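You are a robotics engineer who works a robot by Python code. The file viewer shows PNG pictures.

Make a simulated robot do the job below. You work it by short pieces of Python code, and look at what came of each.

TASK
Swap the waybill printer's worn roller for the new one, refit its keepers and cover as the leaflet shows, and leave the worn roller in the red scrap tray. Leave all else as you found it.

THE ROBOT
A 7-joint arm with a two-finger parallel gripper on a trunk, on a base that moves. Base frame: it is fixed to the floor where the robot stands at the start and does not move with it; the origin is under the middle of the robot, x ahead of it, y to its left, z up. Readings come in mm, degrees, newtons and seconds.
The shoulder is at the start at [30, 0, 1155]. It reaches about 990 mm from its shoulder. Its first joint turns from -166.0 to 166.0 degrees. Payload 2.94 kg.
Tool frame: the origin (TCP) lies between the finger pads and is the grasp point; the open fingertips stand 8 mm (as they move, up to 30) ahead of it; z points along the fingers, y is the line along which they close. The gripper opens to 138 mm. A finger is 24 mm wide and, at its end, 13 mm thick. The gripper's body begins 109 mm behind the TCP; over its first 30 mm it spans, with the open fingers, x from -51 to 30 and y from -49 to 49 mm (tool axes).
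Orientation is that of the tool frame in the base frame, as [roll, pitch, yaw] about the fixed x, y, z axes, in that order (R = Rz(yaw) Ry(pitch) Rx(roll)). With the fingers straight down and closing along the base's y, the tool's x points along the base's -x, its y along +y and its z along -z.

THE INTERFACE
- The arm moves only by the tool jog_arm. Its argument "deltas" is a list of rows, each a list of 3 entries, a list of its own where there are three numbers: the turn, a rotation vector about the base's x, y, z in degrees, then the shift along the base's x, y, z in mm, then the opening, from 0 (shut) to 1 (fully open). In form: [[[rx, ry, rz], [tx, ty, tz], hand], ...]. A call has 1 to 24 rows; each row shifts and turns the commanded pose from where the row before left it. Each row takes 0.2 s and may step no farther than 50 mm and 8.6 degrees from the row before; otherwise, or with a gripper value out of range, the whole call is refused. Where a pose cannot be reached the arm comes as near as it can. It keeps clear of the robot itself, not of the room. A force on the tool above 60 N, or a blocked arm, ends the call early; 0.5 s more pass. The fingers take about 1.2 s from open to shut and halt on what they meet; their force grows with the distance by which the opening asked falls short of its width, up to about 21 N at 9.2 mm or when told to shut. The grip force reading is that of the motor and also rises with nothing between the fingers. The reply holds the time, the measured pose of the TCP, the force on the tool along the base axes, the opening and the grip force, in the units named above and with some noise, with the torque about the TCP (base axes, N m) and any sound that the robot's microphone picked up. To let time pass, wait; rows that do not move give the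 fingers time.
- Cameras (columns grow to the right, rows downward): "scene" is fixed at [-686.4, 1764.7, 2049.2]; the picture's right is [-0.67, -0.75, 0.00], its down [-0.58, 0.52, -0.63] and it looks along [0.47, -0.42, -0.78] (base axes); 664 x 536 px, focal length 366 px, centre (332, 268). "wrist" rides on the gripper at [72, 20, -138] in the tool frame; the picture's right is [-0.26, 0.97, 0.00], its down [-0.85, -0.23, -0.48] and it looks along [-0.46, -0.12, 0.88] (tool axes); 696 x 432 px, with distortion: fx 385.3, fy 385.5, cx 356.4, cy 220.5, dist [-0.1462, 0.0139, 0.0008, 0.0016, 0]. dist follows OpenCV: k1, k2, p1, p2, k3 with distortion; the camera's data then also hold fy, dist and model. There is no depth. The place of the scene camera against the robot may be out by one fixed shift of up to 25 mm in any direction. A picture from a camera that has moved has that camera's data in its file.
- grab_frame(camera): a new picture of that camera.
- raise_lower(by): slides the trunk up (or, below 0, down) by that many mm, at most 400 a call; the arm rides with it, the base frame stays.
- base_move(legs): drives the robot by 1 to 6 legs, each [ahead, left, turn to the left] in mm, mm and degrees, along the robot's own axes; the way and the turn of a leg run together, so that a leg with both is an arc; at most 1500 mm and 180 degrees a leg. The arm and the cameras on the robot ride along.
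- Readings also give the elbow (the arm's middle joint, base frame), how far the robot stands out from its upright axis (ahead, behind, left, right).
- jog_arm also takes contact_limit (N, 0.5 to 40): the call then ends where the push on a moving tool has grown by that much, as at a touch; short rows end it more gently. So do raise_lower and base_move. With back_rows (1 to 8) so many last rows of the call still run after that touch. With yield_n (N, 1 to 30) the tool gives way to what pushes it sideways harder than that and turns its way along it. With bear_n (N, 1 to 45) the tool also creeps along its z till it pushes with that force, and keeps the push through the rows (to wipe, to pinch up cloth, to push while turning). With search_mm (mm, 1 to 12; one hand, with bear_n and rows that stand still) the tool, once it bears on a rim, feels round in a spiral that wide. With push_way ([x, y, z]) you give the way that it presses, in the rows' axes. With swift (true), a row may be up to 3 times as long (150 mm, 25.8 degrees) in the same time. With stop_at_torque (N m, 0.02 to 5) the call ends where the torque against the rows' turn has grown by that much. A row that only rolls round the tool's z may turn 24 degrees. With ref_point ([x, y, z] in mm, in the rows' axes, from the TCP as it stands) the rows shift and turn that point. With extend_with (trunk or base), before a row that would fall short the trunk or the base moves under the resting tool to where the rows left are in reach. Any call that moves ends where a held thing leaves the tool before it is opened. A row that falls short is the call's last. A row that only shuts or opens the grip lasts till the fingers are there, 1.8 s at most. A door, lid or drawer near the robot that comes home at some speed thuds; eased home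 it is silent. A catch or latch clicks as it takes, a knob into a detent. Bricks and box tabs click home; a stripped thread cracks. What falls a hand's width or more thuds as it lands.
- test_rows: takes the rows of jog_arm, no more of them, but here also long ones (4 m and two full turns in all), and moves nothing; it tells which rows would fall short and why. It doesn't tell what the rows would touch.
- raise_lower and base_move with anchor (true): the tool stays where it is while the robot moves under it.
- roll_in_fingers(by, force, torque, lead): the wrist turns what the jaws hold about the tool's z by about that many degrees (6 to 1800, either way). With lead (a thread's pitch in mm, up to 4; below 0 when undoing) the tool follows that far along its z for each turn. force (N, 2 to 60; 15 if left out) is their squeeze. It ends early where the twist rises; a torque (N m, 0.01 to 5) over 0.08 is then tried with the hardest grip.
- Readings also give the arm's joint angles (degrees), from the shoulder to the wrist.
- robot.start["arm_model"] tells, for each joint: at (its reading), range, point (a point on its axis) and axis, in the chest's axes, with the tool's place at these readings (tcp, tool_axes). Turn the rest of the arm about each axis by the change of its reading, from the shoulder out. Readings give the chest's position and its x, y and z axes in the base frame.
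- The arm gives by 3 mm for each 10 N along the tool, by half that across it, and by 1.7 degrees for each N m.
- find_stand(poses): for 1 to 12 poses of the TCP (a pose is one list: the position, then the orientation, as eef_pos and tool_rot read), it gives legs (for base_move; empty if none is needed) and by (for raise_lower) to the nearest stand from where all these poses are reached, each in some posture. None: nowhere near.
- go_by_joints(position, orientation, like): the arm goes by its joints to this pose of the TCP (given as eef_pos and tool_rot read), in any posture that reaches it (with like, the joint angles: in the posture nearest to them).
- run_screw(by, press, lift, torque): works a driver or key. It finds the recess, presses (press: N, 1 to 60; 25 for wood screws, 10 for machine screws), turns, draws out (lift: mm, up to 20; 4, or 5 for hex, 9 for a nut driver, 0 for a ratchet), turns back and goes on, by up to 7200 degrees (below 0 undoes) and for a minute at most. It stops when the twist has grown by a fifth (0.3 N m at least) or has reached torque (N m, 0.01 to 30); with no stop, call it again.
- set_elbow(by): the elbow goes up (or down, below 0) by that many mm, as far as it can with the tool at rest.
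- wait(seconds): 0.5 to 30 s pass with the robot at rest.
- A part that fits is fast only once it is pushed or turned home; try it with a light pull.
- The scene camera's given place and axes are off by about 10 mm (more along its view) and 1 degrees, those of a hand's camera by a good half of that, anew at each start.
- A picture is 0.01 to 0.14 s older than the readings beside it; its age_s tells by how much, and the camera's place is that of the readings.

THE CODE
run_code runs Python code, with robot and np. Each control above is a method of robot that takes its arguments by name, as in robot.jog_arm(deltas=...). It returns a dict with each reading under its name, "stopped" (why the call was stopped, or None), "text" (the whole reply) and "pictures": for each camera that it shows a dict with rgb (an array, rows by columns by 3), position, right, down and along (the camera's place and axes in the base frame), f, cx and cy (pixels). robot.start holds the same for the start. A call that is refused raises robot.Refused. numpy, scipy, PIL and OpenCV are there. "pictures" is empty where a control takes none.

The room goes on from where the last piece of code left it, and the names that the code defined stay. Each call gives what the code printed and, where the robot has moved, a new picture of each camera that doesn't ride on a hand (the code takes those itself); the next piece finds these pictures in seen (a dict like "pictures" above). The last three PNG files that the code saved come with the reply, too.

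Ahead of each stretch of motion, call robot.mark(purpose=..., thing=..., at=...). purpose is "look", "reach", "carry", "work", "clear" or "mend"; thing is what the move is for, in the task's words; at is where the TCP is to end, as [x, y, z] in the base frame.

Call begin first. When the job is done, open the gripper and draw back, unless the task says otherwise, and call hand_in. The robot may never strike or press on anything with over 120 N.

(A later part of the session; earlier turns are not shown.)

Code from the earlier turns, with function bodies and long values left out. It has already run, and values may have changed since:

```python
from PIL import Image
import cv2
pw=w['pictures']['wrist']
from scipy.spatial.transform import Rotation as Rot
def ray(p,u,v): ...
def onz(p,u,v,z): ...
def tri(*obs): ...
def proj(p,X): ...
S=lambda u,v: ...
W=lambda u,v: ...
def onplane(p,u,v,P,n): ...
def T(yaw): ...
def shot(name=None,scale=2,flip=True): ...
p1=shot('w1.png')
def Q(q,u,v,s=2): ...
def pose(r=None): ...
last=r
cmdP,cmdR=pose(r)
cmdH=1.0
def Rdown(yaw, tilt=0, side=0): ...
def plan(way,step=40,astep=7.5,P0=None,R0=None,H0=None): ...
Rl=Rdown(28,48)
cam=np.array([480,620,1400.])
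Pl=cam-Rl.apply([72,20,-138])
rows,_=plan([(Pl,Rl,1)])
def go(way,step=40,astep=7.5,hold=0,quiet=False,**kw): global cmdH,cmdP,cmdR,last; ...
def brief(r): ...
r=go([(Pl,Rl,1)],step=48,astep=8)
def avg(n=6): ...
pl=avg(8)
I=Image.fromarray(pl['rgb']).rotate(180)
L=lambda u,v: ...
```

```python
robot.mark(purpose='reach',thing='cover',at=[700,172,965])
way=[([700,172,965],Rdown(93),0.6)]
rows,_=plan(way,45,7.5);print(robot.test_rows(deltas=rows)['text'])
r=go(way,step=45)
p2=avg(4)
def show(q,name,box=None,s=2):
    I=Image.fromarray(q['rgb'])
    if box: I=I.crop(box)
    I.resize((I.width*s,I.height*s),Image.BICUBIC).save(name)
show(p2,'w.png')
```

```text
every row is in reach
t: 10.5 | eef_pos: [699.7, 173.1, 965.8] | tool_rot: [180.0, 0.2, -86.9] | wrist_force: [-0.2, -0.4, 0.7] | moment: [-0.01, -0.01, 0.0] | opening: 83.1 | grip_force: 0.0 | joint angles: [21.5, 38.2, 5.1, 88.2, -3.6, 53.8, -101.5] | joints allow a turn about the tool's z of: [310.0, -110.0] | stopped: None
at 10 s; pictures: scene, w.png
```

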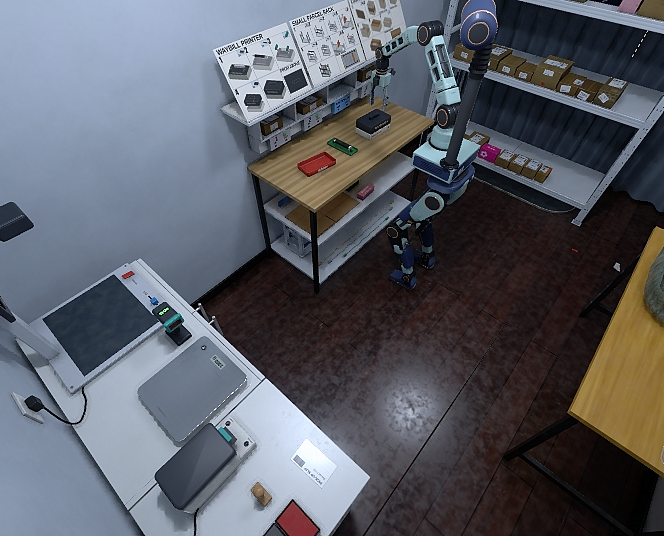

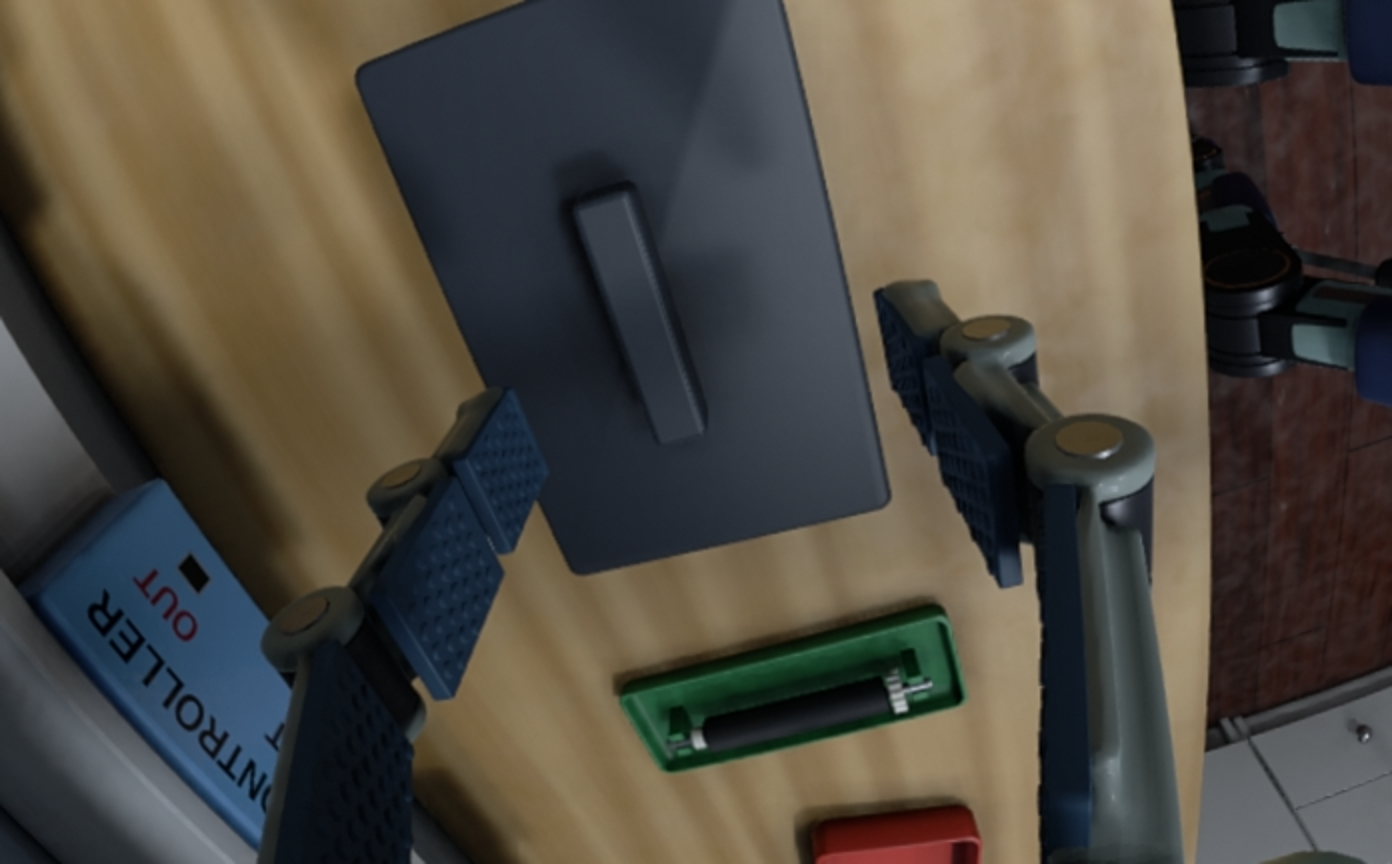

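```python
print('FR',tri(Q(p1,455,723),Q(p2,353,70),Q(pw,1110,781)))
print('FL',tri(Q(p1,794,680),Q(p2,574,577)))
print('NL',tri(Q(p1,749,483),Q(p2,893,505)))
print('rib FR',tri(Q(p1,503,669),Q(p2,576,207)))
print('rib FL',tri(Q(p1,661,644),Q(p2,659,446)))
print('rib NR',tri(Q(p1,497,641),Q(p2,628,192)))
print('rib NL',tri(Q(p1,657,617),Q(p2,700,434)))
print('green far right',tri(Q(p1,1018,600),Q(p2,616,688)))
print('green far left',tri(Q(p1,1139,574),Q(p2,666,774)))
print('green near right',tri(Q(p1,986,310),Q(p2,944,601)))
print('roller far tip',tri(Q(p1,1085,577),Q(p2,668,750)))
def rect(q,z,x0,x1,y0,y1,s=5):
    xs=np.arange(x1,x0,-1/s);ys=np.arange(y1,y0,-1/s)
    X,Y=np.meshgrid(xs,ys,indexing='ij')
    uv=proj(q,np.stack([X.ravel(),Y.ravel(),np.full(X.size,z)],1)).astype(np.float32)
    return cv2.remap(q['rgb'],uv[:,0].reshape(X.shape),uv[:,1].reshape(X.shape),cv2.INTER_CUBIC)
g=lambda A:(255*(A/255.)**0.6).astype(np.uint8)
Image.fromarray(g(np.vstack([rect(p1,893,630,790,70,290,4),rect(p2,893,630,790,70,290,4)]))).save('a.png')
```

```text
FR (array([782.84,  86.49, 872.25]), array([1.04, 5.84, 5.22]))
FL (array([777.33, 273.44, 865.74]), array([0.89, 0.89]))
NL (array([652.27, 264.53, 867.8 ]), array([1.05, 1.05]))
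rib FR (array([730.8 , 133.65, 885.9 ]), array([0.4, 0.4]))
rib FL (array([726.4 , 213.5 , 883.74]), array([0.12, 0.12]))
rib NR (array([716.3 , 133.72, 881.37]), array([0.6, 0.6]))
rib NL (array([712.86, 213.9 , 879.9 ]), array([0.04, 0.04]))
green far right (array([811.66, 418.89, 785.47]), array([3.57, 3.57]))
green far left (array([800.44, 495.4 , 790.07]), array([3.55, 3.55]))
green near right (array([618.78, 394.96, 781.63]), array([1.99, 1.99]))
roller far tip (array([787.31, 454.45, 803.25]), array([1.28, 1.28]))
at 10 s; pictures: a.png
```

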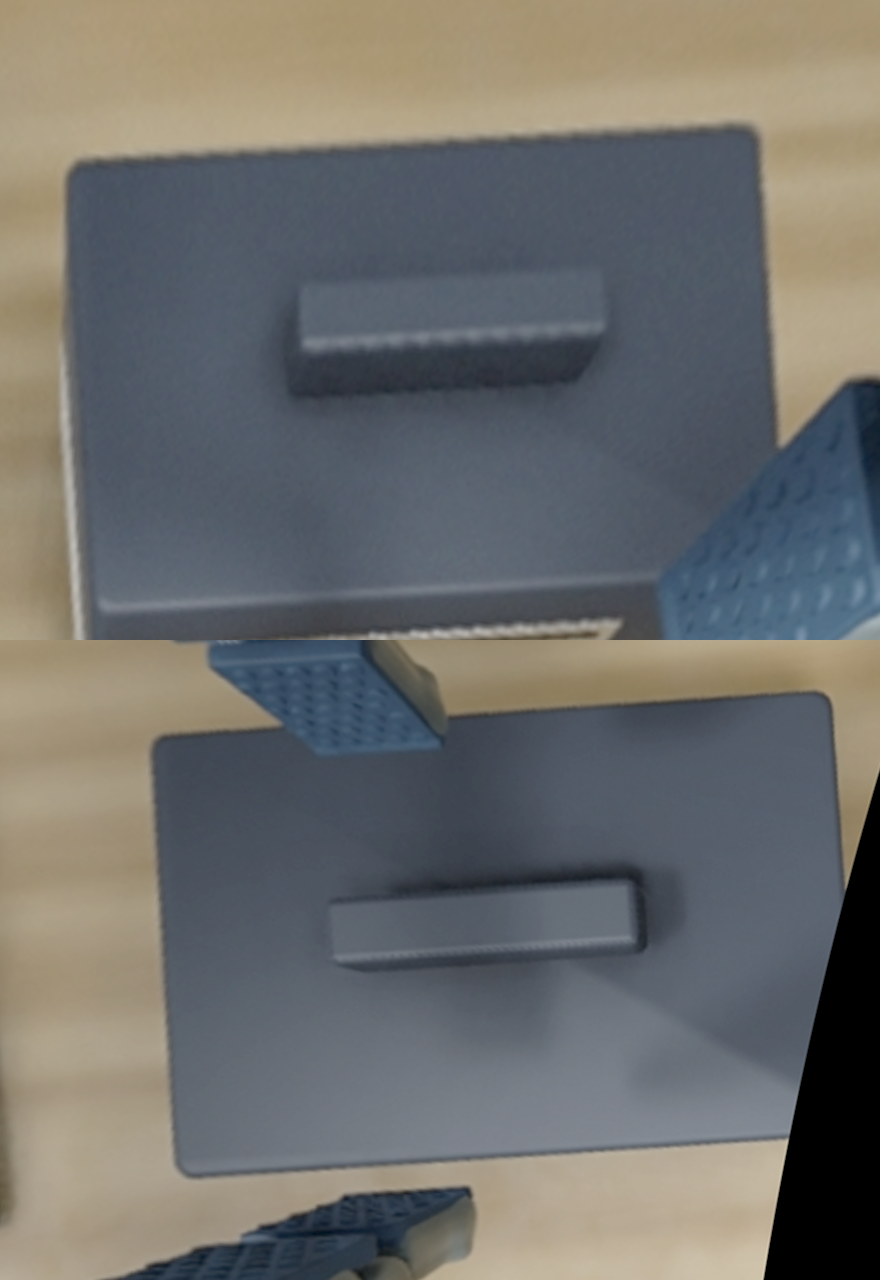

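```python
np.set_printoptions(precision=3,suppress=True)
P,R=pose(last)
print('cam in tool',R.inv().apply(p2['position']-P),[R.inv().apply(p2[k]) for k in ('right','down','along')])
P,R=pose(robot.start)
print('cam in tool',R.inv().apply(pw['position']-P),[R.inv().apply(pw[k]) for k in ('right','down','along')])
ct=dict(pw);ct['position']=R.inv().apply(pw['position']-P)
for k in ('right','down','along'): ct[k]=R.inv().apply(pw[k])
for op,z in ((138.1,8),(83.1,24)):
    print(op,proj(ct,[[12,op/2,z],[-12,op/2,z],[12,-op/2,z],[-12,-op/2,z]])*2+.5)
A=[Image.fromarray(g(q['rgb'])).crop(b).resize((600,600),Image.BICUBIC) for q,b in ((p1,(140,215,240,315)),(p1,(495,130,595,230)),(p2,(200,180,300,280)),(p2,(420,130,520,230)))]
M=Image.new('RGB',(1200,1200))
for i,a_ in enumerate(A): M.paste(a_,((i%2)*600,(i//2)*600))
M.save('a.png')
```

```text
cam in tool [  72.675   19.485 -137.155] [array([-0.261,  0.965, -0.   ]), array([-0.85 , -0.23 , -0.475]), array([-0.458, -0.124,  0.88 ])]
cam in tool [  73.5   21.1 -137. ] [array([-0.262,  0.965, -0.   ]), array([-0.85 , -0.231, -0.474]), array([-0.457, -0.124,  0.88 ])]
138.1 [[1025.302  303.912]
 [1034.435  408.143]
 [ 395.432  461.005]
 [ 440.239  546.21 ]]
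83.1 [[876.812 310.291]
 [894.155 405.498]
 [523.101 400.254]
 [559.065 485.272]]
at 10 s; pictures: a.png
```

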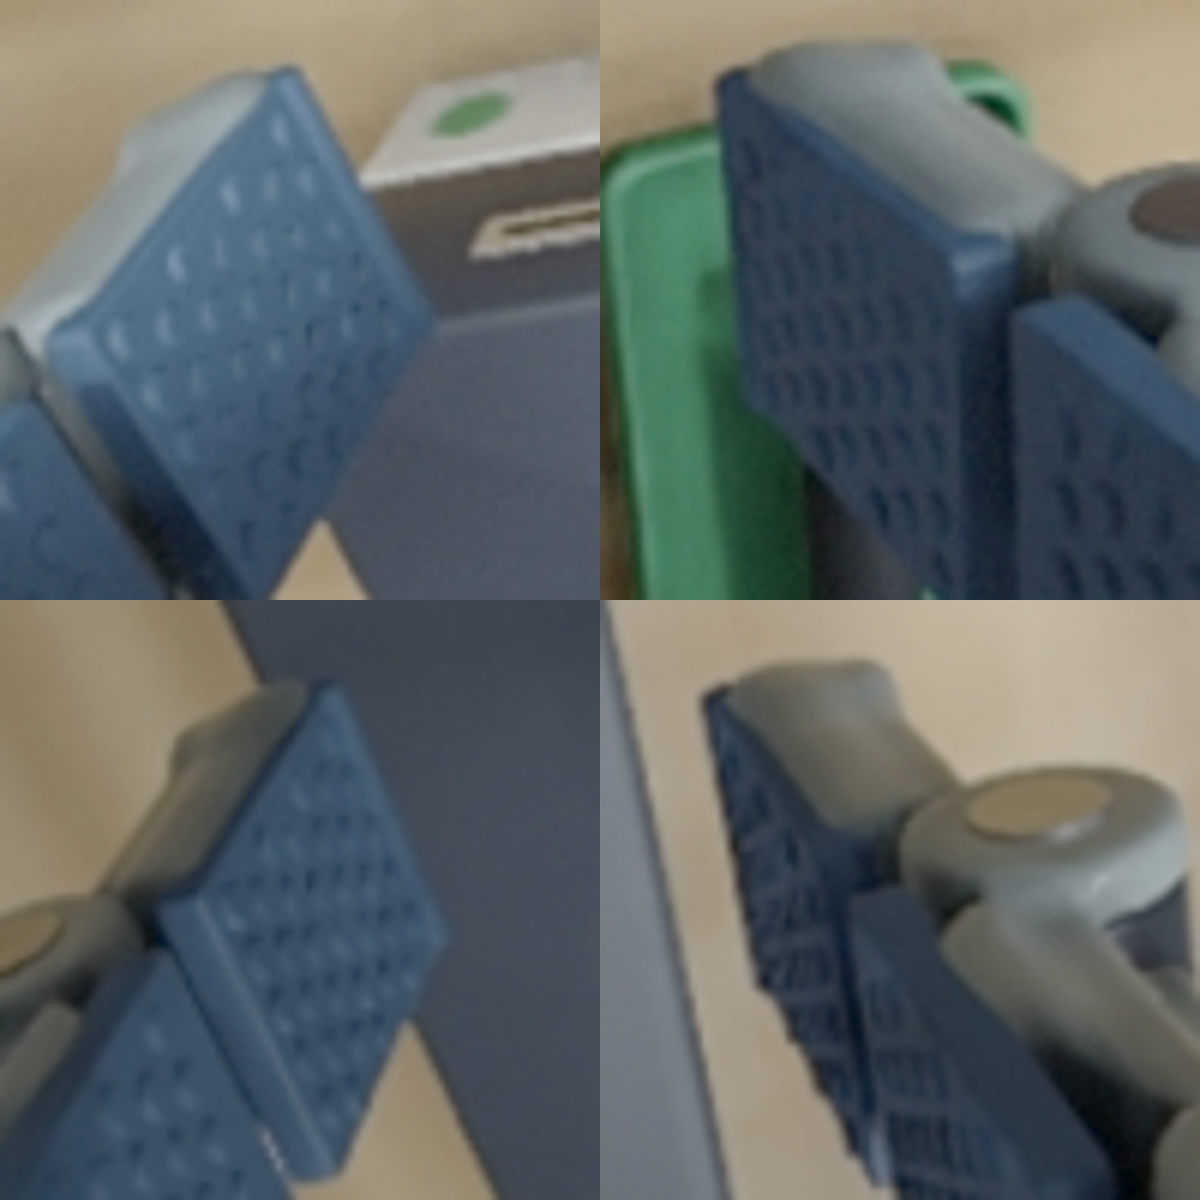

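```python
from scipy.optimize import least_squares
qs=[shot() for i in range(8)]
print(np.std([x['position'] for x in qs],0),np.std([x['along'] for x in qs],0)*57.3, np.mean([x['position'] for x in qs],0),p2['position'])
def Rc(q):
    M=np.stack([q['right'],q['down'],q['along']],1);return Rot.from_matrix(M)
CT_p=np.array([72.3,20,-137.7]);CT_R=Rc(ct)
ct['position']=CT_p
def adj(q,d,e=None):
    R=Rc(q);o=dict(q);pos=np.array(q['position'])+R.apply(d[3:6]);R2=R*Rot.from_rotvec(d[:3],degrees=True)
    if e is not None: pos=pos+e[3:6];R2=Rot.from_rotvec(e[:3],degrees=True)*R2
    M=R2.as_matrix();o['position']=pos;o['right'],o['down'],o['along']=M.T;return o
views={'pw':pw,'p1':p1,'p2':p2};vsig={'pw':(0.3,3),'p1':(0.1,0.7)}
h=lambda u,v,s=2:((u+.5)/s-.5,(v+.5)/s-.5)
feats={'cFR':{'p1':h(455,723),'p2':h(355,72),'pw':h(1110,781)},'cFL':{'p1':h(794,680),'p2':h(575,576)},'cNL':{'p1':h(749,483),'p2':h(892,504)},
'ribFR':{'p1':h(503,669),'p2':h(574,207)},'ribFL':{'p1':h(661,644),'p2':h(659,446)},
'gFR':{'p1':h(1018,600),'p2':h(616,688)},'gFL':{'p1':h(1139,574),'p2':h(666,774)},'gNR':{'p1':h(986,310),'p2':h(944,601)},'tip':{'p1':h(1085,577),'p2':h(668,750)},
'green':{'pw':h(1081,554),'p1':h(436,467)},'slot':{'pw':h(1148,602),'p1':h(437,516)}}
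fing={138.1:[(513.8,142.8),(518.7,195.8),(189.2,225.5),(212.8,268.2)],83.1:[(436.2,145.8),(445.7,193.7),(256.2,193.2),(274.3,236.2)]}
def BA(verbose=True):
    global D,E,XF,ZT
    vn=list(views);fn=list(feats);on=list(fing)
    X0=[tri(*[(views[v],*uv) for v,uv in feats[f].items()])[0] for f in fn]
    x0=np.concatenate([np.zeros(6),np.zeros(6*len(vn)),np.ravel(X0),[8+22*(1-(o/138)**2) for o in on],[12,0]])
    def un(x):
        i=6+6*len(vn);j=i+3*len(fn)
        return x[:6],x[6:i].reshape(-1,6),x[i:j].reshape(-1,3),x[j:-2],x[-2],x[-1]
    def res(x,det=False):
        d,e,X,zt,hw,og=un(x);out=[d[:3]/0.5,d[3:]/4,[(hw-12)/.5,og/.7]];dd={}
        C={v:adj(views[v],d,e[i]) for i,v in enumerate(vn)}
        for i,v in enumerate(vn):
            s=vsig.get(v,(0.07,0.4));out+=[e[i,:3]/s[0],e[i,3:]/s[1]]
        for k,f in enumerate(fn):
            for v,uv in feats[f].items():
                rr=proj(C[v],X[k])[0]-uv;out.append(rr/0.6);dd[f,v]=rr
        c=adj(ct,d)
        for k,o in enumerate(on):
            y=o/2+og
            pp=proj(c,[[hw,y,zt[k]],[-hw,y,zt[k]],[hw,-y,zt[k]],[-hw,-y,zt[k]]])
            for m,uv in enumerate(fing[o]):
                if uv is not None: out.append((pp[m]-uv)/0.7);dd[o,m]=pp[m]-uv
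            if o>137: out.append([(zt[k]-8)/.7])
        return dd if det else np.concatenate(out)
    s=least_squares(res,x0,loss='soft_l1',f_scale=1.5)
    D,e,X,zt,hw,og=un(s.x);E=dict(zip(vn,e));XF=dict(zip(fn,X));ZT=dict(zip(on,zt))
    sd=np.sqrt(np.diag(np.linalg.inv(s.jac.T@s.jac)))
    print('D',D,'sd',sd[:6],'hw,og',hw,og,'cost',s.cost);print(ZT)
    if verbose:
        dd=res(s.x,True)
        for f in fn: print(f,XF[f].round(1),{v:dd[f,v].round(1).tolist() for v in feats[f]})
        print({k:v.round(1).tolist() for k,v in dd.items() if not isinstance(k[0],str)})
BA()
```

```text
[0. 0. 0.] [0. 0. 0.] [ 684.2   99.  1102.7] [ 684.2   99.  1102.7]
D [-0.297 -1.008  0.111  5.527  0.155  5.191] sd [0.281 0.217 0.108 0.715 0.861 1.245] hw,og 11.72273854637863 0.144870152594228 cost 11.577273901842075
{138.1: np.float64(7.895731519561424), 83.1: np.float64(25.309289760219645)}
cFR [783.3  85.3 871.1] {'p1': [0.1, -0.0], 'p2': [0.0, -0.1], 'pw': [-0.0, 0.1]}
cFL [774.6 271.7 868.6] {'p1': [-0.2, -0.2], 'p2': [-0.1, 0.2]}
cNL [653.3 264.1 868.8] {'p1': [-0.4, -0.3], 'p2': [-0.2, 0.4]}
ribFR [728.1 135.7 889.8] {'p1': [0.2, 0.1], 'p2': [0.1, -0.1]}
ribFL [724.6 213.8 886.5] {'p1': [0.3, 0.3], 'p2': [0.2, -0.3]}
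gFR [810.4 413.1 789.6] {'p1': [-0.4, -0.7], 'p2': [-0.3, 0.7]}
gFL [800.  487.9 793.7] {'p1': [-0.2, -0.3], 'p2': [-0.2, 0.4]}
gNR [622.2 391.7 783.9] {'p1': [-0.0, -0.0], 'p2': [-0.0, 0.0]}
tip [786.7 447.8 806.9] {'p1': [0.5, 1.0], 'p2': [0.4, -1.1]}
green [661.2  94.5 802. ] {'pw': [0.0, -0.2], 'p1': [-0.0, 0.2]}
slot [661.6 112.2 851.6] {'pw': [-0.0, 0.1], 'p1': [0.0, -0.1]}
{(138.1, 0): [-0.2, -0.2], (138.1, 1): [0.2, 0.2], (138.1, 2): [0.4, 0.1], (138.1, 3): [-0.0, 0.0], (83.1, 0): [0.1, 0.0], (83.1, 1): [-0.0, 0.3], (83.1, 2): [-0.4, -0.0], (83.1, 3): [0.0, -0.5]}
at 10 s; pictures: none, as the robot has not moved
```

```python
PY=2.7
robot.mark(purpose='reach',thing='cover',at=[718.4,174.7,904])
r=go([([718.4,174.7,930],Rdown(90+PY),0.32),([718.4,174.7,904],None,0.3,13)],step=25)
p3=avg(3);show(p3,'w.png')
```

```text
t: 11.9 | eef_pos: [718.7, 176.7, 904.6] | tool_rot: [179.8, 0.3, -86.8] | wrist_force: [0.2, 0.2, 0.0] | moment: [0.03, 0.0, -0.02] | opening: 40.7 | grip_force: 0.0 | joint angles: [20.5, 46.2, 4.9, 84.8, -4.4, 49.4, -100.4] | joints allow a turn about the tool's z of: [310.0, -100.0] | stopped: None
at 12 s; pictures: scene, w.png
```

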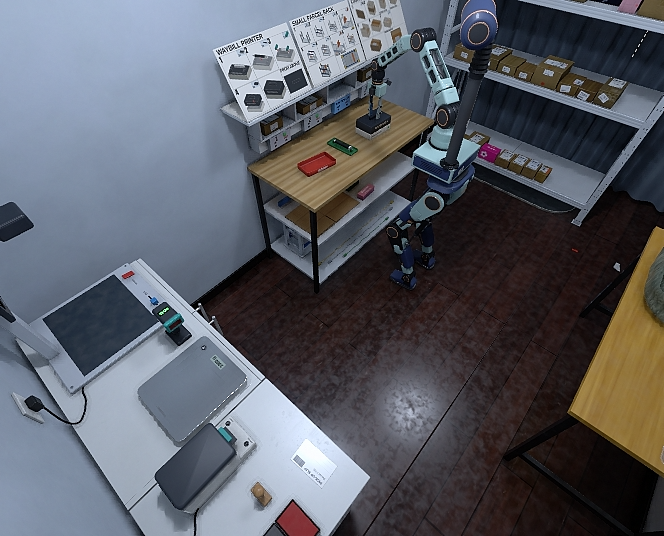

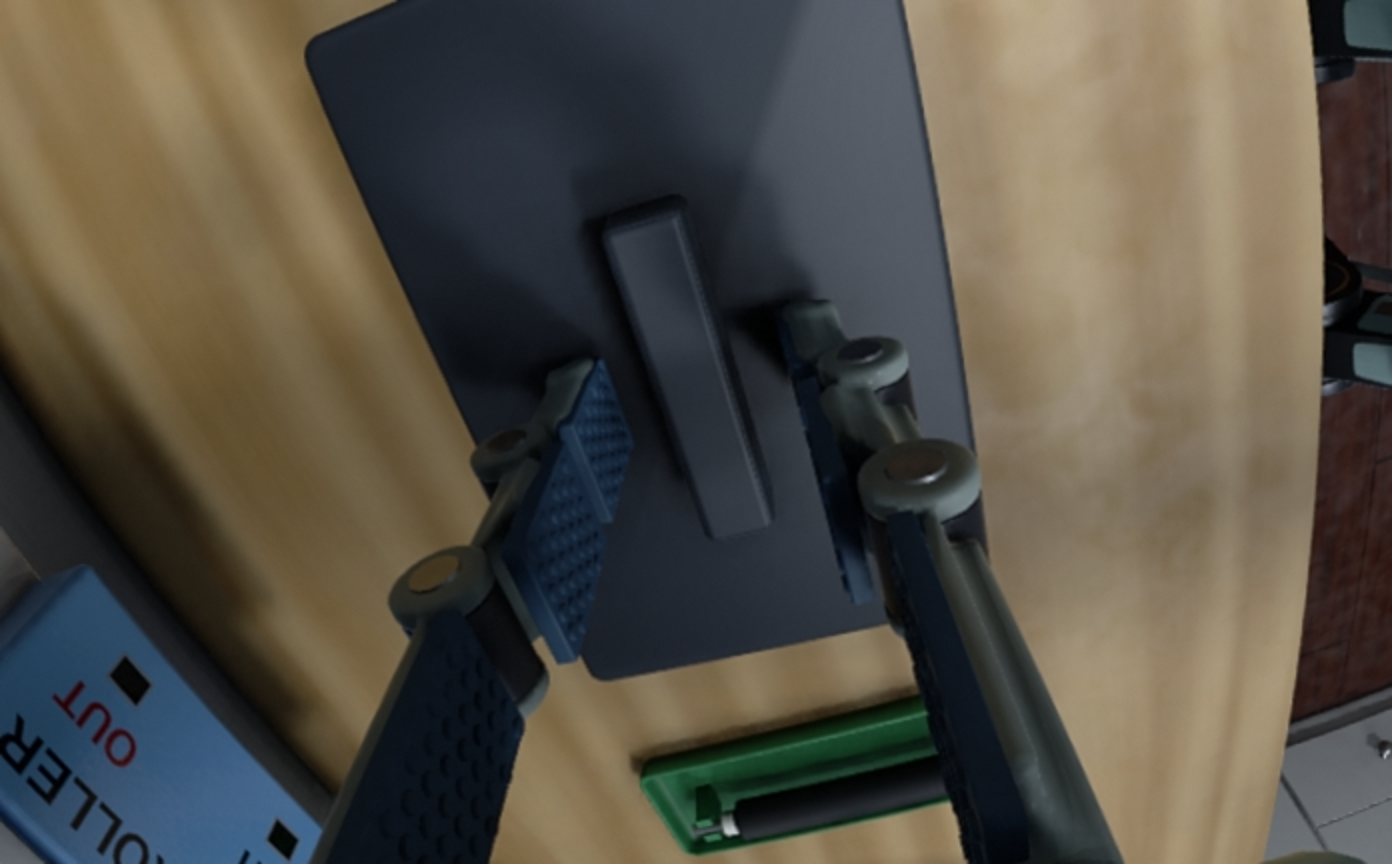

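```python
def grip(hh,n=2):
    global cmdH,last
    r=robot.jog_arm(deltas=[[[0,0,0],[0,0,0],hh]]*n);cmdH=hh;last=r;brief(r);return r
r=grip(0,3)
coverP,coverR=cmdP.copy(),cmdR
p4=avg(3)
robot.mark(purpose='carry',thing='cover',at=[700,-30,865])
r=go([(cmdP+[0,0,16],None,0,4)],hold=2,contact_limit=18)
p5=avg(3);show(p5,'w.png')
```

```text
t: 13.1 | eef_pos: [718.7, 176.9, 904.6] | tool_rot: [179.7, 0.3, -86.8] | wrist_force: [0.0, 1.1, 0.7] | mean force: [0.52, 0.09, 0.03] | moment: [0.05, 0.13, 0.03] | opening: 18.1 | grip_force: 20.7 | joint angles: [20.5, 46.2, 4.9, 84.7, -4.4, 49.5, -100.3] | joints allow a turn about the tool's z of: [310.0, -100.0] | stopped: None
t: 14.5 | eef_pos: [717.7, 175.8, 919.4] | tool_rot: [179.8, 0.3, -86.8] | wrist_force: [0.2, -0.1, -0.5] | mean force: [-0.06, -0.25, -1.06] | moment: [0.02, 0.01, 0.01] | opening: 18.1 | grip_force: 21.3 | joint angles: [20.8, 44.7, 5.1, 84.6, -4.3, 51.1, -100.5] | joints allow a turn about the tool's z of: [310.0, -100.0] | stopped: None
at 15 s; pictures: scene, w.png
```

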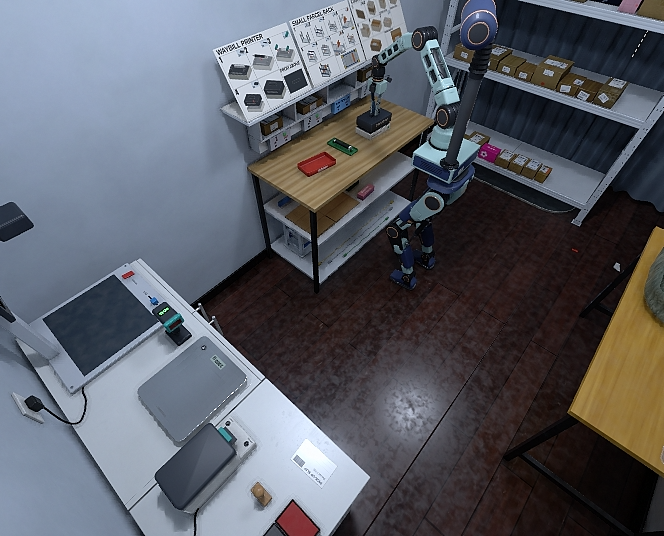

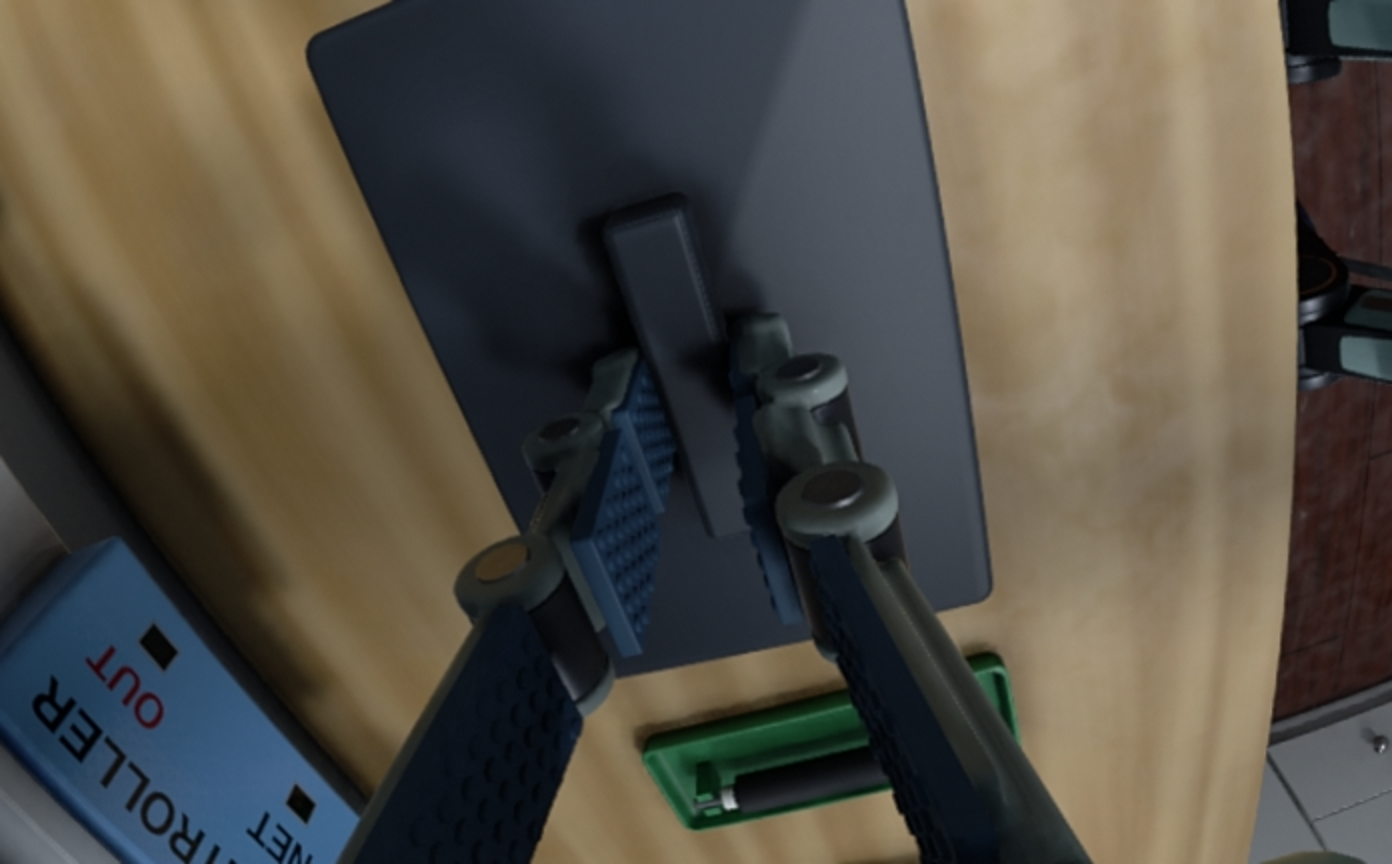

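```python
robot.mark(purpose='carry',thing='cover',at=[690,-45,866])
r=go([([718.4,174.7,965],None,0,23),([712,140,972],None,0),([692,-25,965],None,0),([690,-45,935],None,0),([690,-45,882],None,0,27)],step=42)
r=go([([690,-45,852],None,0,3)],contact_limit=3)
p6=avg(2);show(p6,'w.png')
```

```text
t: 17.0 | eef_pos: [691.5, -43.8, 904.3] | tool_rot: [179.8, 0.5, -86.8] | wrist_force: [0.8, -0.3, -0.7] | moment: [0.03, 0.02, 0.01] | opening: 0.0 | grip_force: 13.5 | joint angles: [41.0, 54.1, 5.3, 69.0, -4.8, 57.5, -121.5] | joints allow a turn about the tool's z of: [330.0, -70.0] | stopped in row 10: the held thing left the tool; the commanded pose is now the measured one | stopped: stopped in row 10: the held thing left the tool; the commanded pose is now the measured one
t: 20.1 | eef_pos: [691.4, -43.7, 875.5] | tool_rot: [179.7, 0.5, -86.8] | wrist_force: [-0.9, 0.8, 0.2] | moment: [0.04, -0.02, -0.01] | opening: 0.0 | grip_force: 13.3 | joint angles: [41.1, 56.7, 5.3, 69.3, -5.2, 54.6, -121.4] | joints allow a turn about the tool's z of: [330.0, -70.0] | stopped in row 13: the force on the tool changed by as much as was asked; the commanded pose now lies on the row's line, as far along as the tool got | stopped: stopped in row 13: the force on the tool changed by as much as was asked; the commanded pose now lies on the row's line, as far along as the tool got
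at 20 s; pictures: scene, w.png
```

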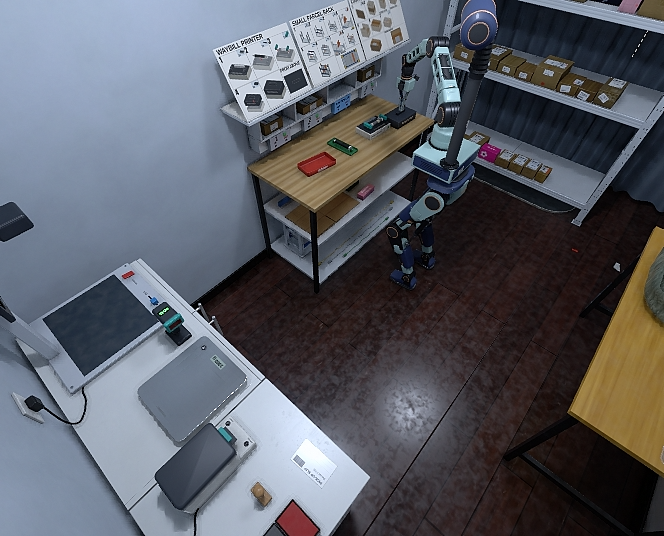

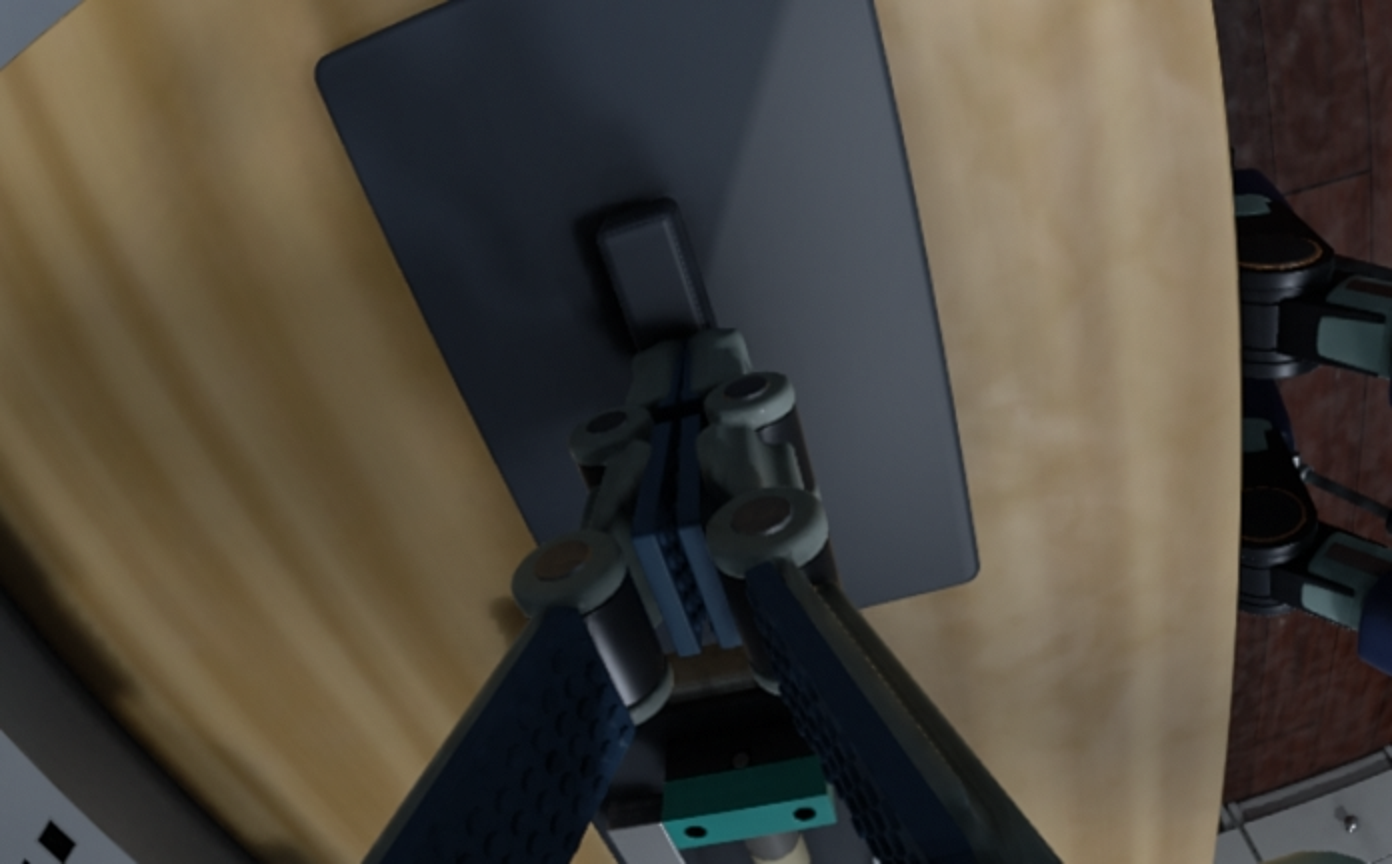

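```python
views['p3']=p3;views['p6']=p6
robot.mark(purpose='reach',thing='right keeper',at=[700,125,945])
r=go([([691.4,-40,915],None,0.05),([695,10,940],None,0.25),([700,125,945],Rdown(90+PY),0.62)],step=40)
p7=avg(4);show(p7,'w.png')
```

```text
t: 22.4 | eef_pos: [701.5, 126.6, 940.9] | tool_rot: [180.0, -0.1, -87.5] | wrist_force: [-0.2, -0.4, 0.2] | moment: [0.0, -0.01, 0.0] | opening: 85.5 | grip_force: 0.2 | joint angles: [27.1, 41.9, 6.7, 85.8, -5.6, 52.6, -104.3] | joints allow a turn about the tool's z of: [320.0, -100.0] | stopped: None
at 22 s; pictures: scene, w.png
```

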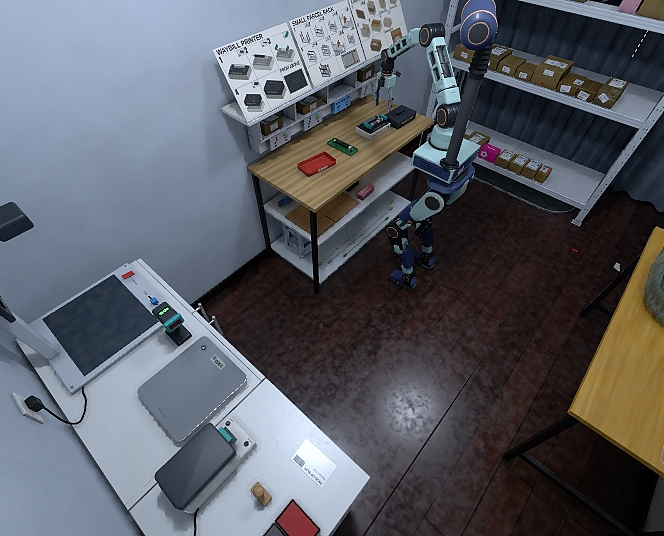

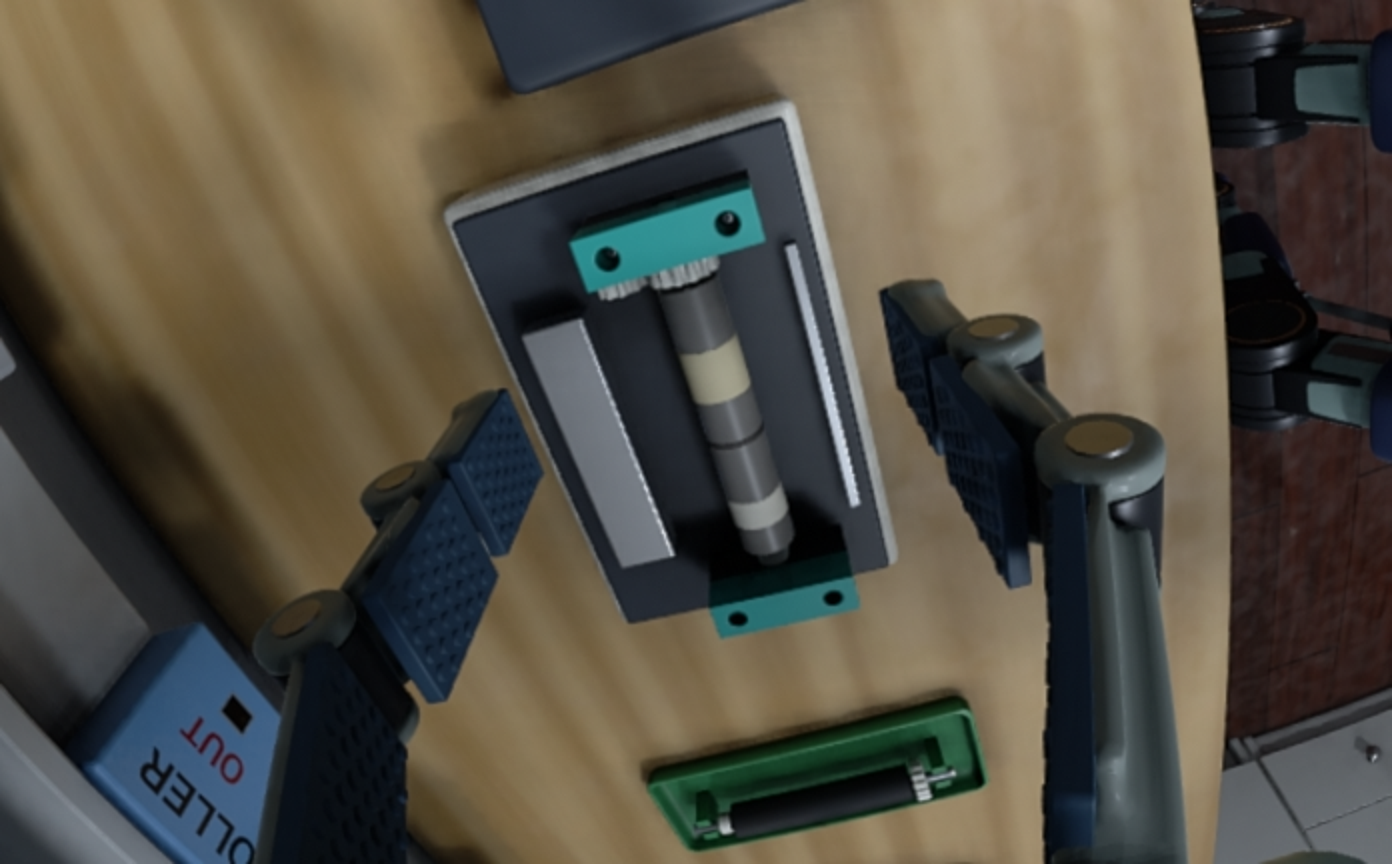

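```python
def zoom(items,name='a.png',size=600,cols=2,gam=0.6):
    n=len(items);M=Image.new('RGB',(size*cols,size*((n+cols-1)//cols)))
    from PIL import ImageDraw
    for i,(q,cx,cy,w) in enumerate(items):
        x0,y0=int(cx-w/2),int(cy-w/2)
        I=Image.fromarray((255*(q['rgb']/255.)**gam).astype(np.uint8)).crop((x0,y0,x0+w,y0+w)).resize((size,size),Image.BICUBIC)
        d=ImageDraw.Draw(I);s=size/w
        for t in range((x0//10+1)*10,x0+w,10): d.line([((t-x0+.5)*s,0),((t-x0+.5)*s,8)],fill='yellow');d.text(((t-x0+.5)*s-8,9),str(t),fill='yellow')
        for t in range((y0//10+1)*10,y0+w,10): d.line([(0,(t-y0+.5)*s),(8,(t-y0+.5)*s)],fill='yellow');d.text((10,(t-y0+.5)*s-5),str(t),fill='yellow')
        M.paste(I,((i%cols)*size,(i//cols)*size));print(i,'origin',x0,y0,'scale',s)
    M.save(name)
zoom([(p7,334,120,120),(p7,390,290,120),(p6,375,390,120),(p7,440,385,120)])
def blob(q,u,v,rad=8):
    # centroid of a dark hole on teal
    G=q['rgb'][...,1].astype(float);u0,v0=int(round(u)),int(round(v))
    W_=G[v0-rad:v0+rad+1,u0-rad:u0+rad+1];hi=np.percentile(W_,75);lo=W_.min()
    yy,xx=np.mgrid[-rad:rad+1,-rad:rad+1]
    m=np.clip((hi-W_)/(hi-lo)*2-.5,0,1)*((xx**2+yy**2)<=rad*rad)
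    from scipy import ndimage as ni
    f=ni.binary_fill_holes(m>.5);m=np.maximum(m,ni.binary_erosion(f))
    return (u0+(m*xx).sum()/m.sum(),v0+(m*yy).sum()/m.sum())
views['p7']=p7
feats['RKf']={'p6':blob(p6,348,416,7),'p7':blob(p7,304,129,9)}
feats['RKn']={'p6':blob(p6,402,407,7),'p7':blob(p7,364,111,9)}
feats['cFR']['p3']=h(303,42);feats['ribFL']['p3']=h(713,541)
feats['gFR'].update(p7=h(644,778),p3=h(637,766));feats['gFL']['p7']=h(690,853);feats['gNR']['p7']=h(966,693);feats['tip'].update(p7=h(695,833),p3=h(695,834))
BA()
```

```text
0 origin 274 60 scale 5.0
1 origin 330 230 scale 5.0
2 origin 315 330 scale 5.0
3 origin 380 325 scale 5.0
D [-0.279 -0.989  0.08   5.471  0.207  5.196] sd [0.233 0.192 0.097 0.638 0.743 1.223] hw,og 11.722154324188917 0.14284087292691472 cost 17.404991987142058
{138.1: np.float64(7.8996219801499965), 83.1: np.float64(25.317516919666993)}
cFR [783.   85.7 871.5] {'p1': [0.1, -0.1], 'p2': [0.3, -0.1], 'pw': [0.0, 0.1], 'p3': [-0.2, 0.0]}
cFL [774.5 271.9 868.8] {'p1': [-0.2, -0.2], 'p2': [-0.1, 0.2]}
cNL [653.3 264.3 869. ] {'p1': [-0.4, -0.3], 'p2': [-0.2, 0.3]}
ribFR [728.1 136.  890.1] {'p1': [0.2, 0.1], 'p2': [0.1, -0.1]}
ribFL [724.6 214.1 887.2] {'p1': [0.4, 0.7], 'p2': [0.2, 0.2], 'p3': [0.1, -0.5]}
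gFR [809.8 413.3 789.5] {'p1': [-0.5, -1.2], 'p2': [0.1, 0.4], 'p7': [-0.4, -0.6], 'p3': [-0.1, 1.1]}
gFL [800.5 488.5 793.4] {'p1': [-0.2, -0.3], 'p2': [-0.5, 0.3], 'p7': [0.3, 0.0]}
gNR [622.3 392.  783.8] {'p1': [0.0, 0.0], 'p2': [-0.1, -0.1], 'p7': [0.1, 0.1]}
tip [787.2 448.2 806.9] {'p1': [0.6, 1.3], 'p2': [0.0, -1.0], 'p7': [-0.2, 0.1], 'p3': [0.6, -0.2]}
green [661.2  94.8 802.3] {'pw': [0.0, -0.2], 'p1': [-0.0, 0.1]}
slot [661.6 112.6 851.9] {'pw': [-0.0, 0.1], 'p1': [0.0, -0.1]}
RKf [725.7 106.  859.6] {'p6': [0.1, -0.0], 'p7': [-0.1, 0.0]}
RKn [689.9 103.9 859.5] {'p6': [0.1, -0.0], 'p7': [-0.1, 0.0]}
{(138.1, 0): [-0.1, -0.1], (138.1, 1): [0.1, 0.3], (138.1, 2): [0.4, -0.0], (138.1, 3): [-0.1, -0.0], (83.1, 0): [0.1, 0.1], (83.1, 1): [-0.0, 0.3], (83.1, 2): [-0.4, -0.1], (83.1, 3): [0.0, -0.6]}
at 22 s; pictures: a.png
```

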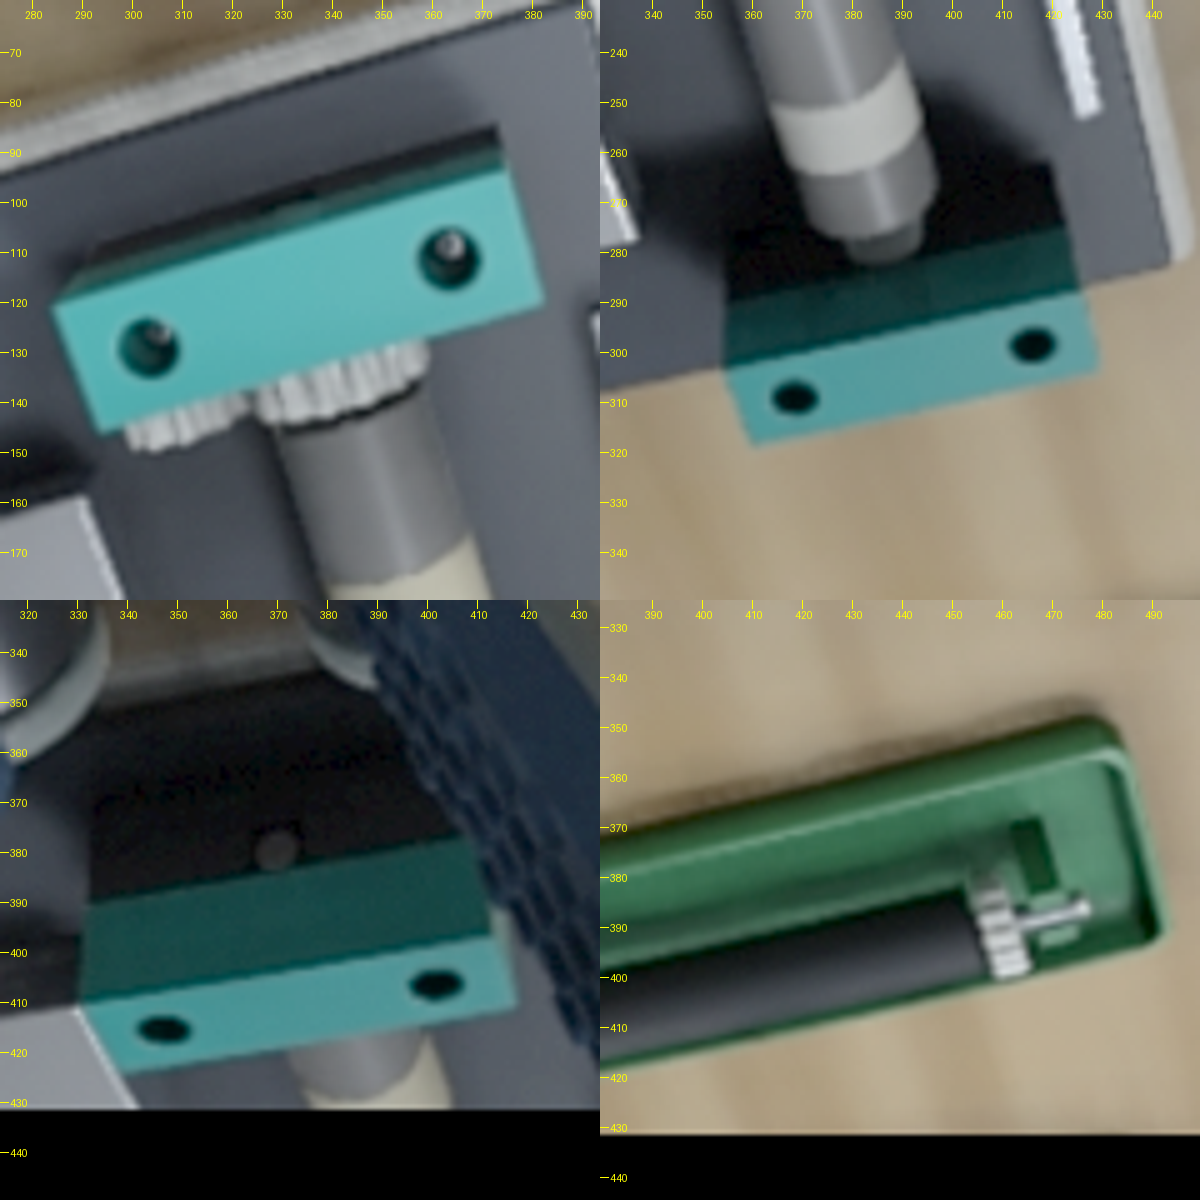

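```python
np.set_printoptions(precision=2,suppress=True)
def C(n): return adj(views[n],D,E.get(n))
c7,c6=C('p7'),C('p6')
zk=859.6
for n,uv in dict(FR=(283.7,120.3),NR=(374.6,93),NL=(382.4,119.6),FL=(293.2,146.5)).items(): print('RK',n,onz(c7,*uv,zk))
for n,uv in dict(FR=(354.3,303),NR=(425.5,287.8),NL=(429.3,303.7),FL=(360,318.6),hf=blob(p7,368,309,7),hn=blob(p7,416,298,7)).items(): print('LK',n,onz(c7,*uv,zk))
eyp=np.array([-np.sin(np.radians(3)),np.cos(np.radians(3)),0]);exp_=np.array([eyp[1],-eyp[0],0])
Pf=onz(c6,330,410.3,zk);print('p6 top edge',Pf)
for n,uv in dict(kb=(332,390.5),shaft=(370,379.5),postb=(333,369)).items(): print(n,onplane(c6,*uv,Pf,eyp))
Pl_=onz(c7,354.3,303,zk)
for n,uv in dict(kb=(354.5,290),kb2=(422.5,275),postb=(419,262)).items(): print(n,onplane(c7,*uv,Pl_,eyp))
print('head',tri((c6,330,410),(c7,290.5,159)))
for z in (825,830):
  print([onz(*Q(c7,*uv),z) for uv in [(453,222),(783,118),(889,565),(629,623)]])
Image.fromarray(g(rect(c7,zk,640,790,70,290,6))).save('a.png')
```

```text
RK FR [735.09  98.16 859.6 ]
RK NR [681.58  95.23 859.6 ]
RK NL [680.43 110.76 859.6 ]
RK FL [734.37 114.37 859.6 ]
LK FR [726.83 236.89 859.6 ]
LK NR [674.23 234.47 859.6 ]
LK NL [673.55 249.8  859.6 ]
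LK FL [726.22 252.7  859.6 ]
LK hf [717.96 244.9  859.6 ]
LK hn [682.21 242.77 859.6 ]
p6 top edge [735.25  98.14 859.6 ]
kb [734.78  98.11 844.44]
shaft [708.57  96.74 840.65]
postb [735.11  98.13 826.23]
kb [726.96 236.9  844.55]
kb2 [674.38 234.14 844.81]
postb [674.86 234.17 827.72]
head (array([744.21, 127.67, 838.61]), array([0.24, 0.24]))
[array([779.63,  89.02, 825.  ]), array([667.44,  83.02, 825.  ]), array([657.55, 260.78, 825.  ]), array([770.36, 267.48, 825.  ])]
[array([777.63,  88.38, 830.  ]), array([667.68,  82.49, 830.  ]), array([657.99, 256.7 , 830.  ]), array([768.54, 263.28, 830.  ])]
at 22 s; pictures: a.png
```

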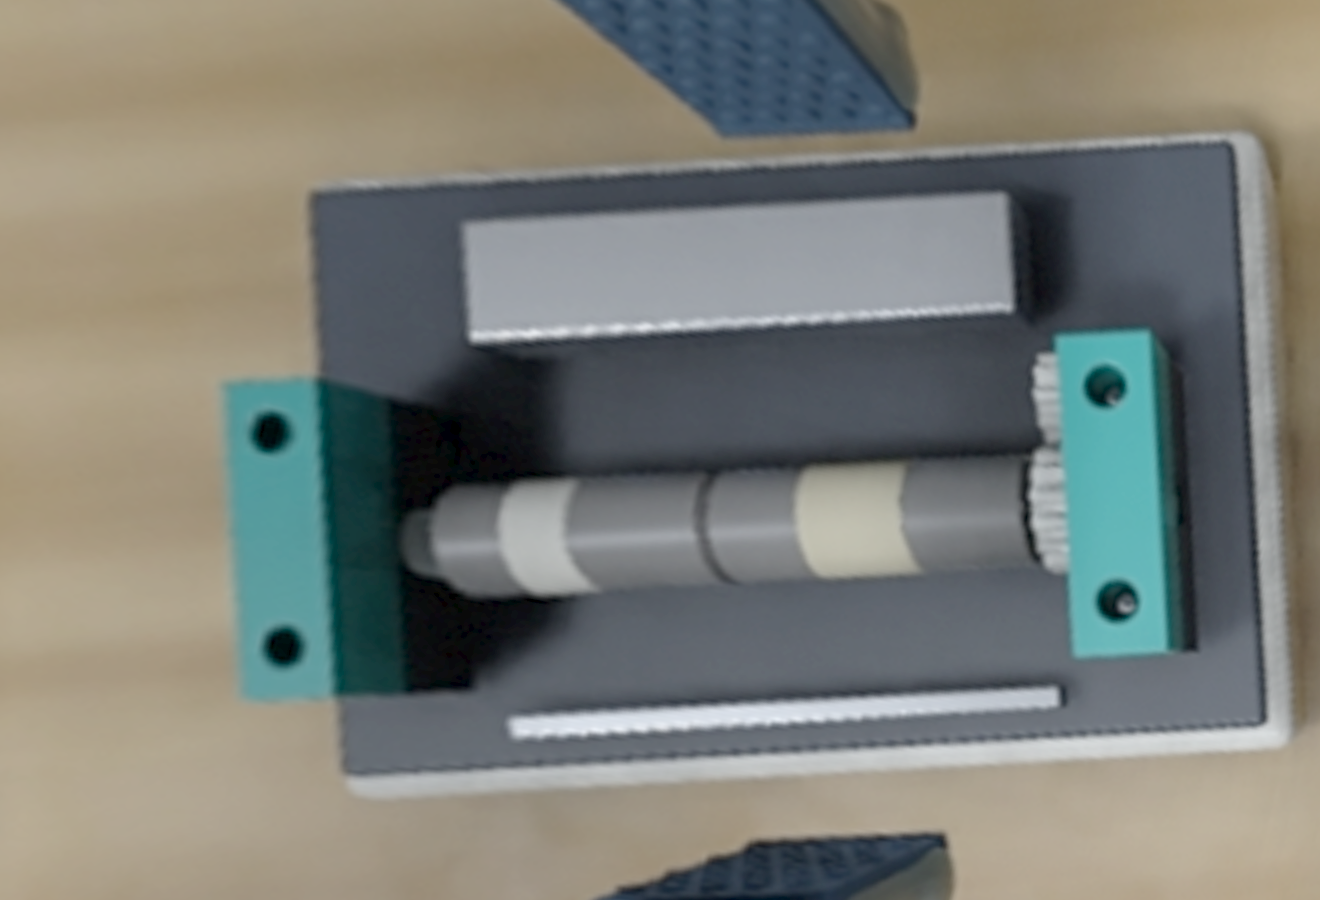

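```python
PY=3.1
def sync():
    global cmdP,cmdR
    cmdP,cmdR=pose(last)
def err():
    P,R=pose(last);print('meas-cmd',P-cmdP,(R*cmdR.inv()).as_rotvec(degrees=True))
sync()
RK=np.array([707.8,104.8,875.5]);LK=np.array([700.1,243.9,875.5]);RW=Rdown(90+PY)
robot.mark(purpose='reach',thing='right keeper',at=RK.tolist())
r=go([(RK+[0,0,28],RW,0.53),(RK,None,0.52,14)],step=25);err()
p8=avg(3);show(p8,'w.png')
```

```text
t: 23.8 | eef_pos: [705.5, 103.0, 878.2] | tool_rot: [179.7, 0.1, -87.0] | wrist_force: [-0.4, -0.2, -0.3] | moment: [0.03, -0.02, -0.03] | opening: 71.6 | grip_force: 0.0 | joint angles: [28.9, 49.5, 6.4, 83.3, -6.5, 47.8, -106.3] | joints allow a turn about the tool's z of: [320.0, -100.0] | stopped: None
meas-cmd [-2.3 -1.8  2.7] [ 0.08  0.3  -0.1 ]
at 24 s; pictures: scene, w.png
```

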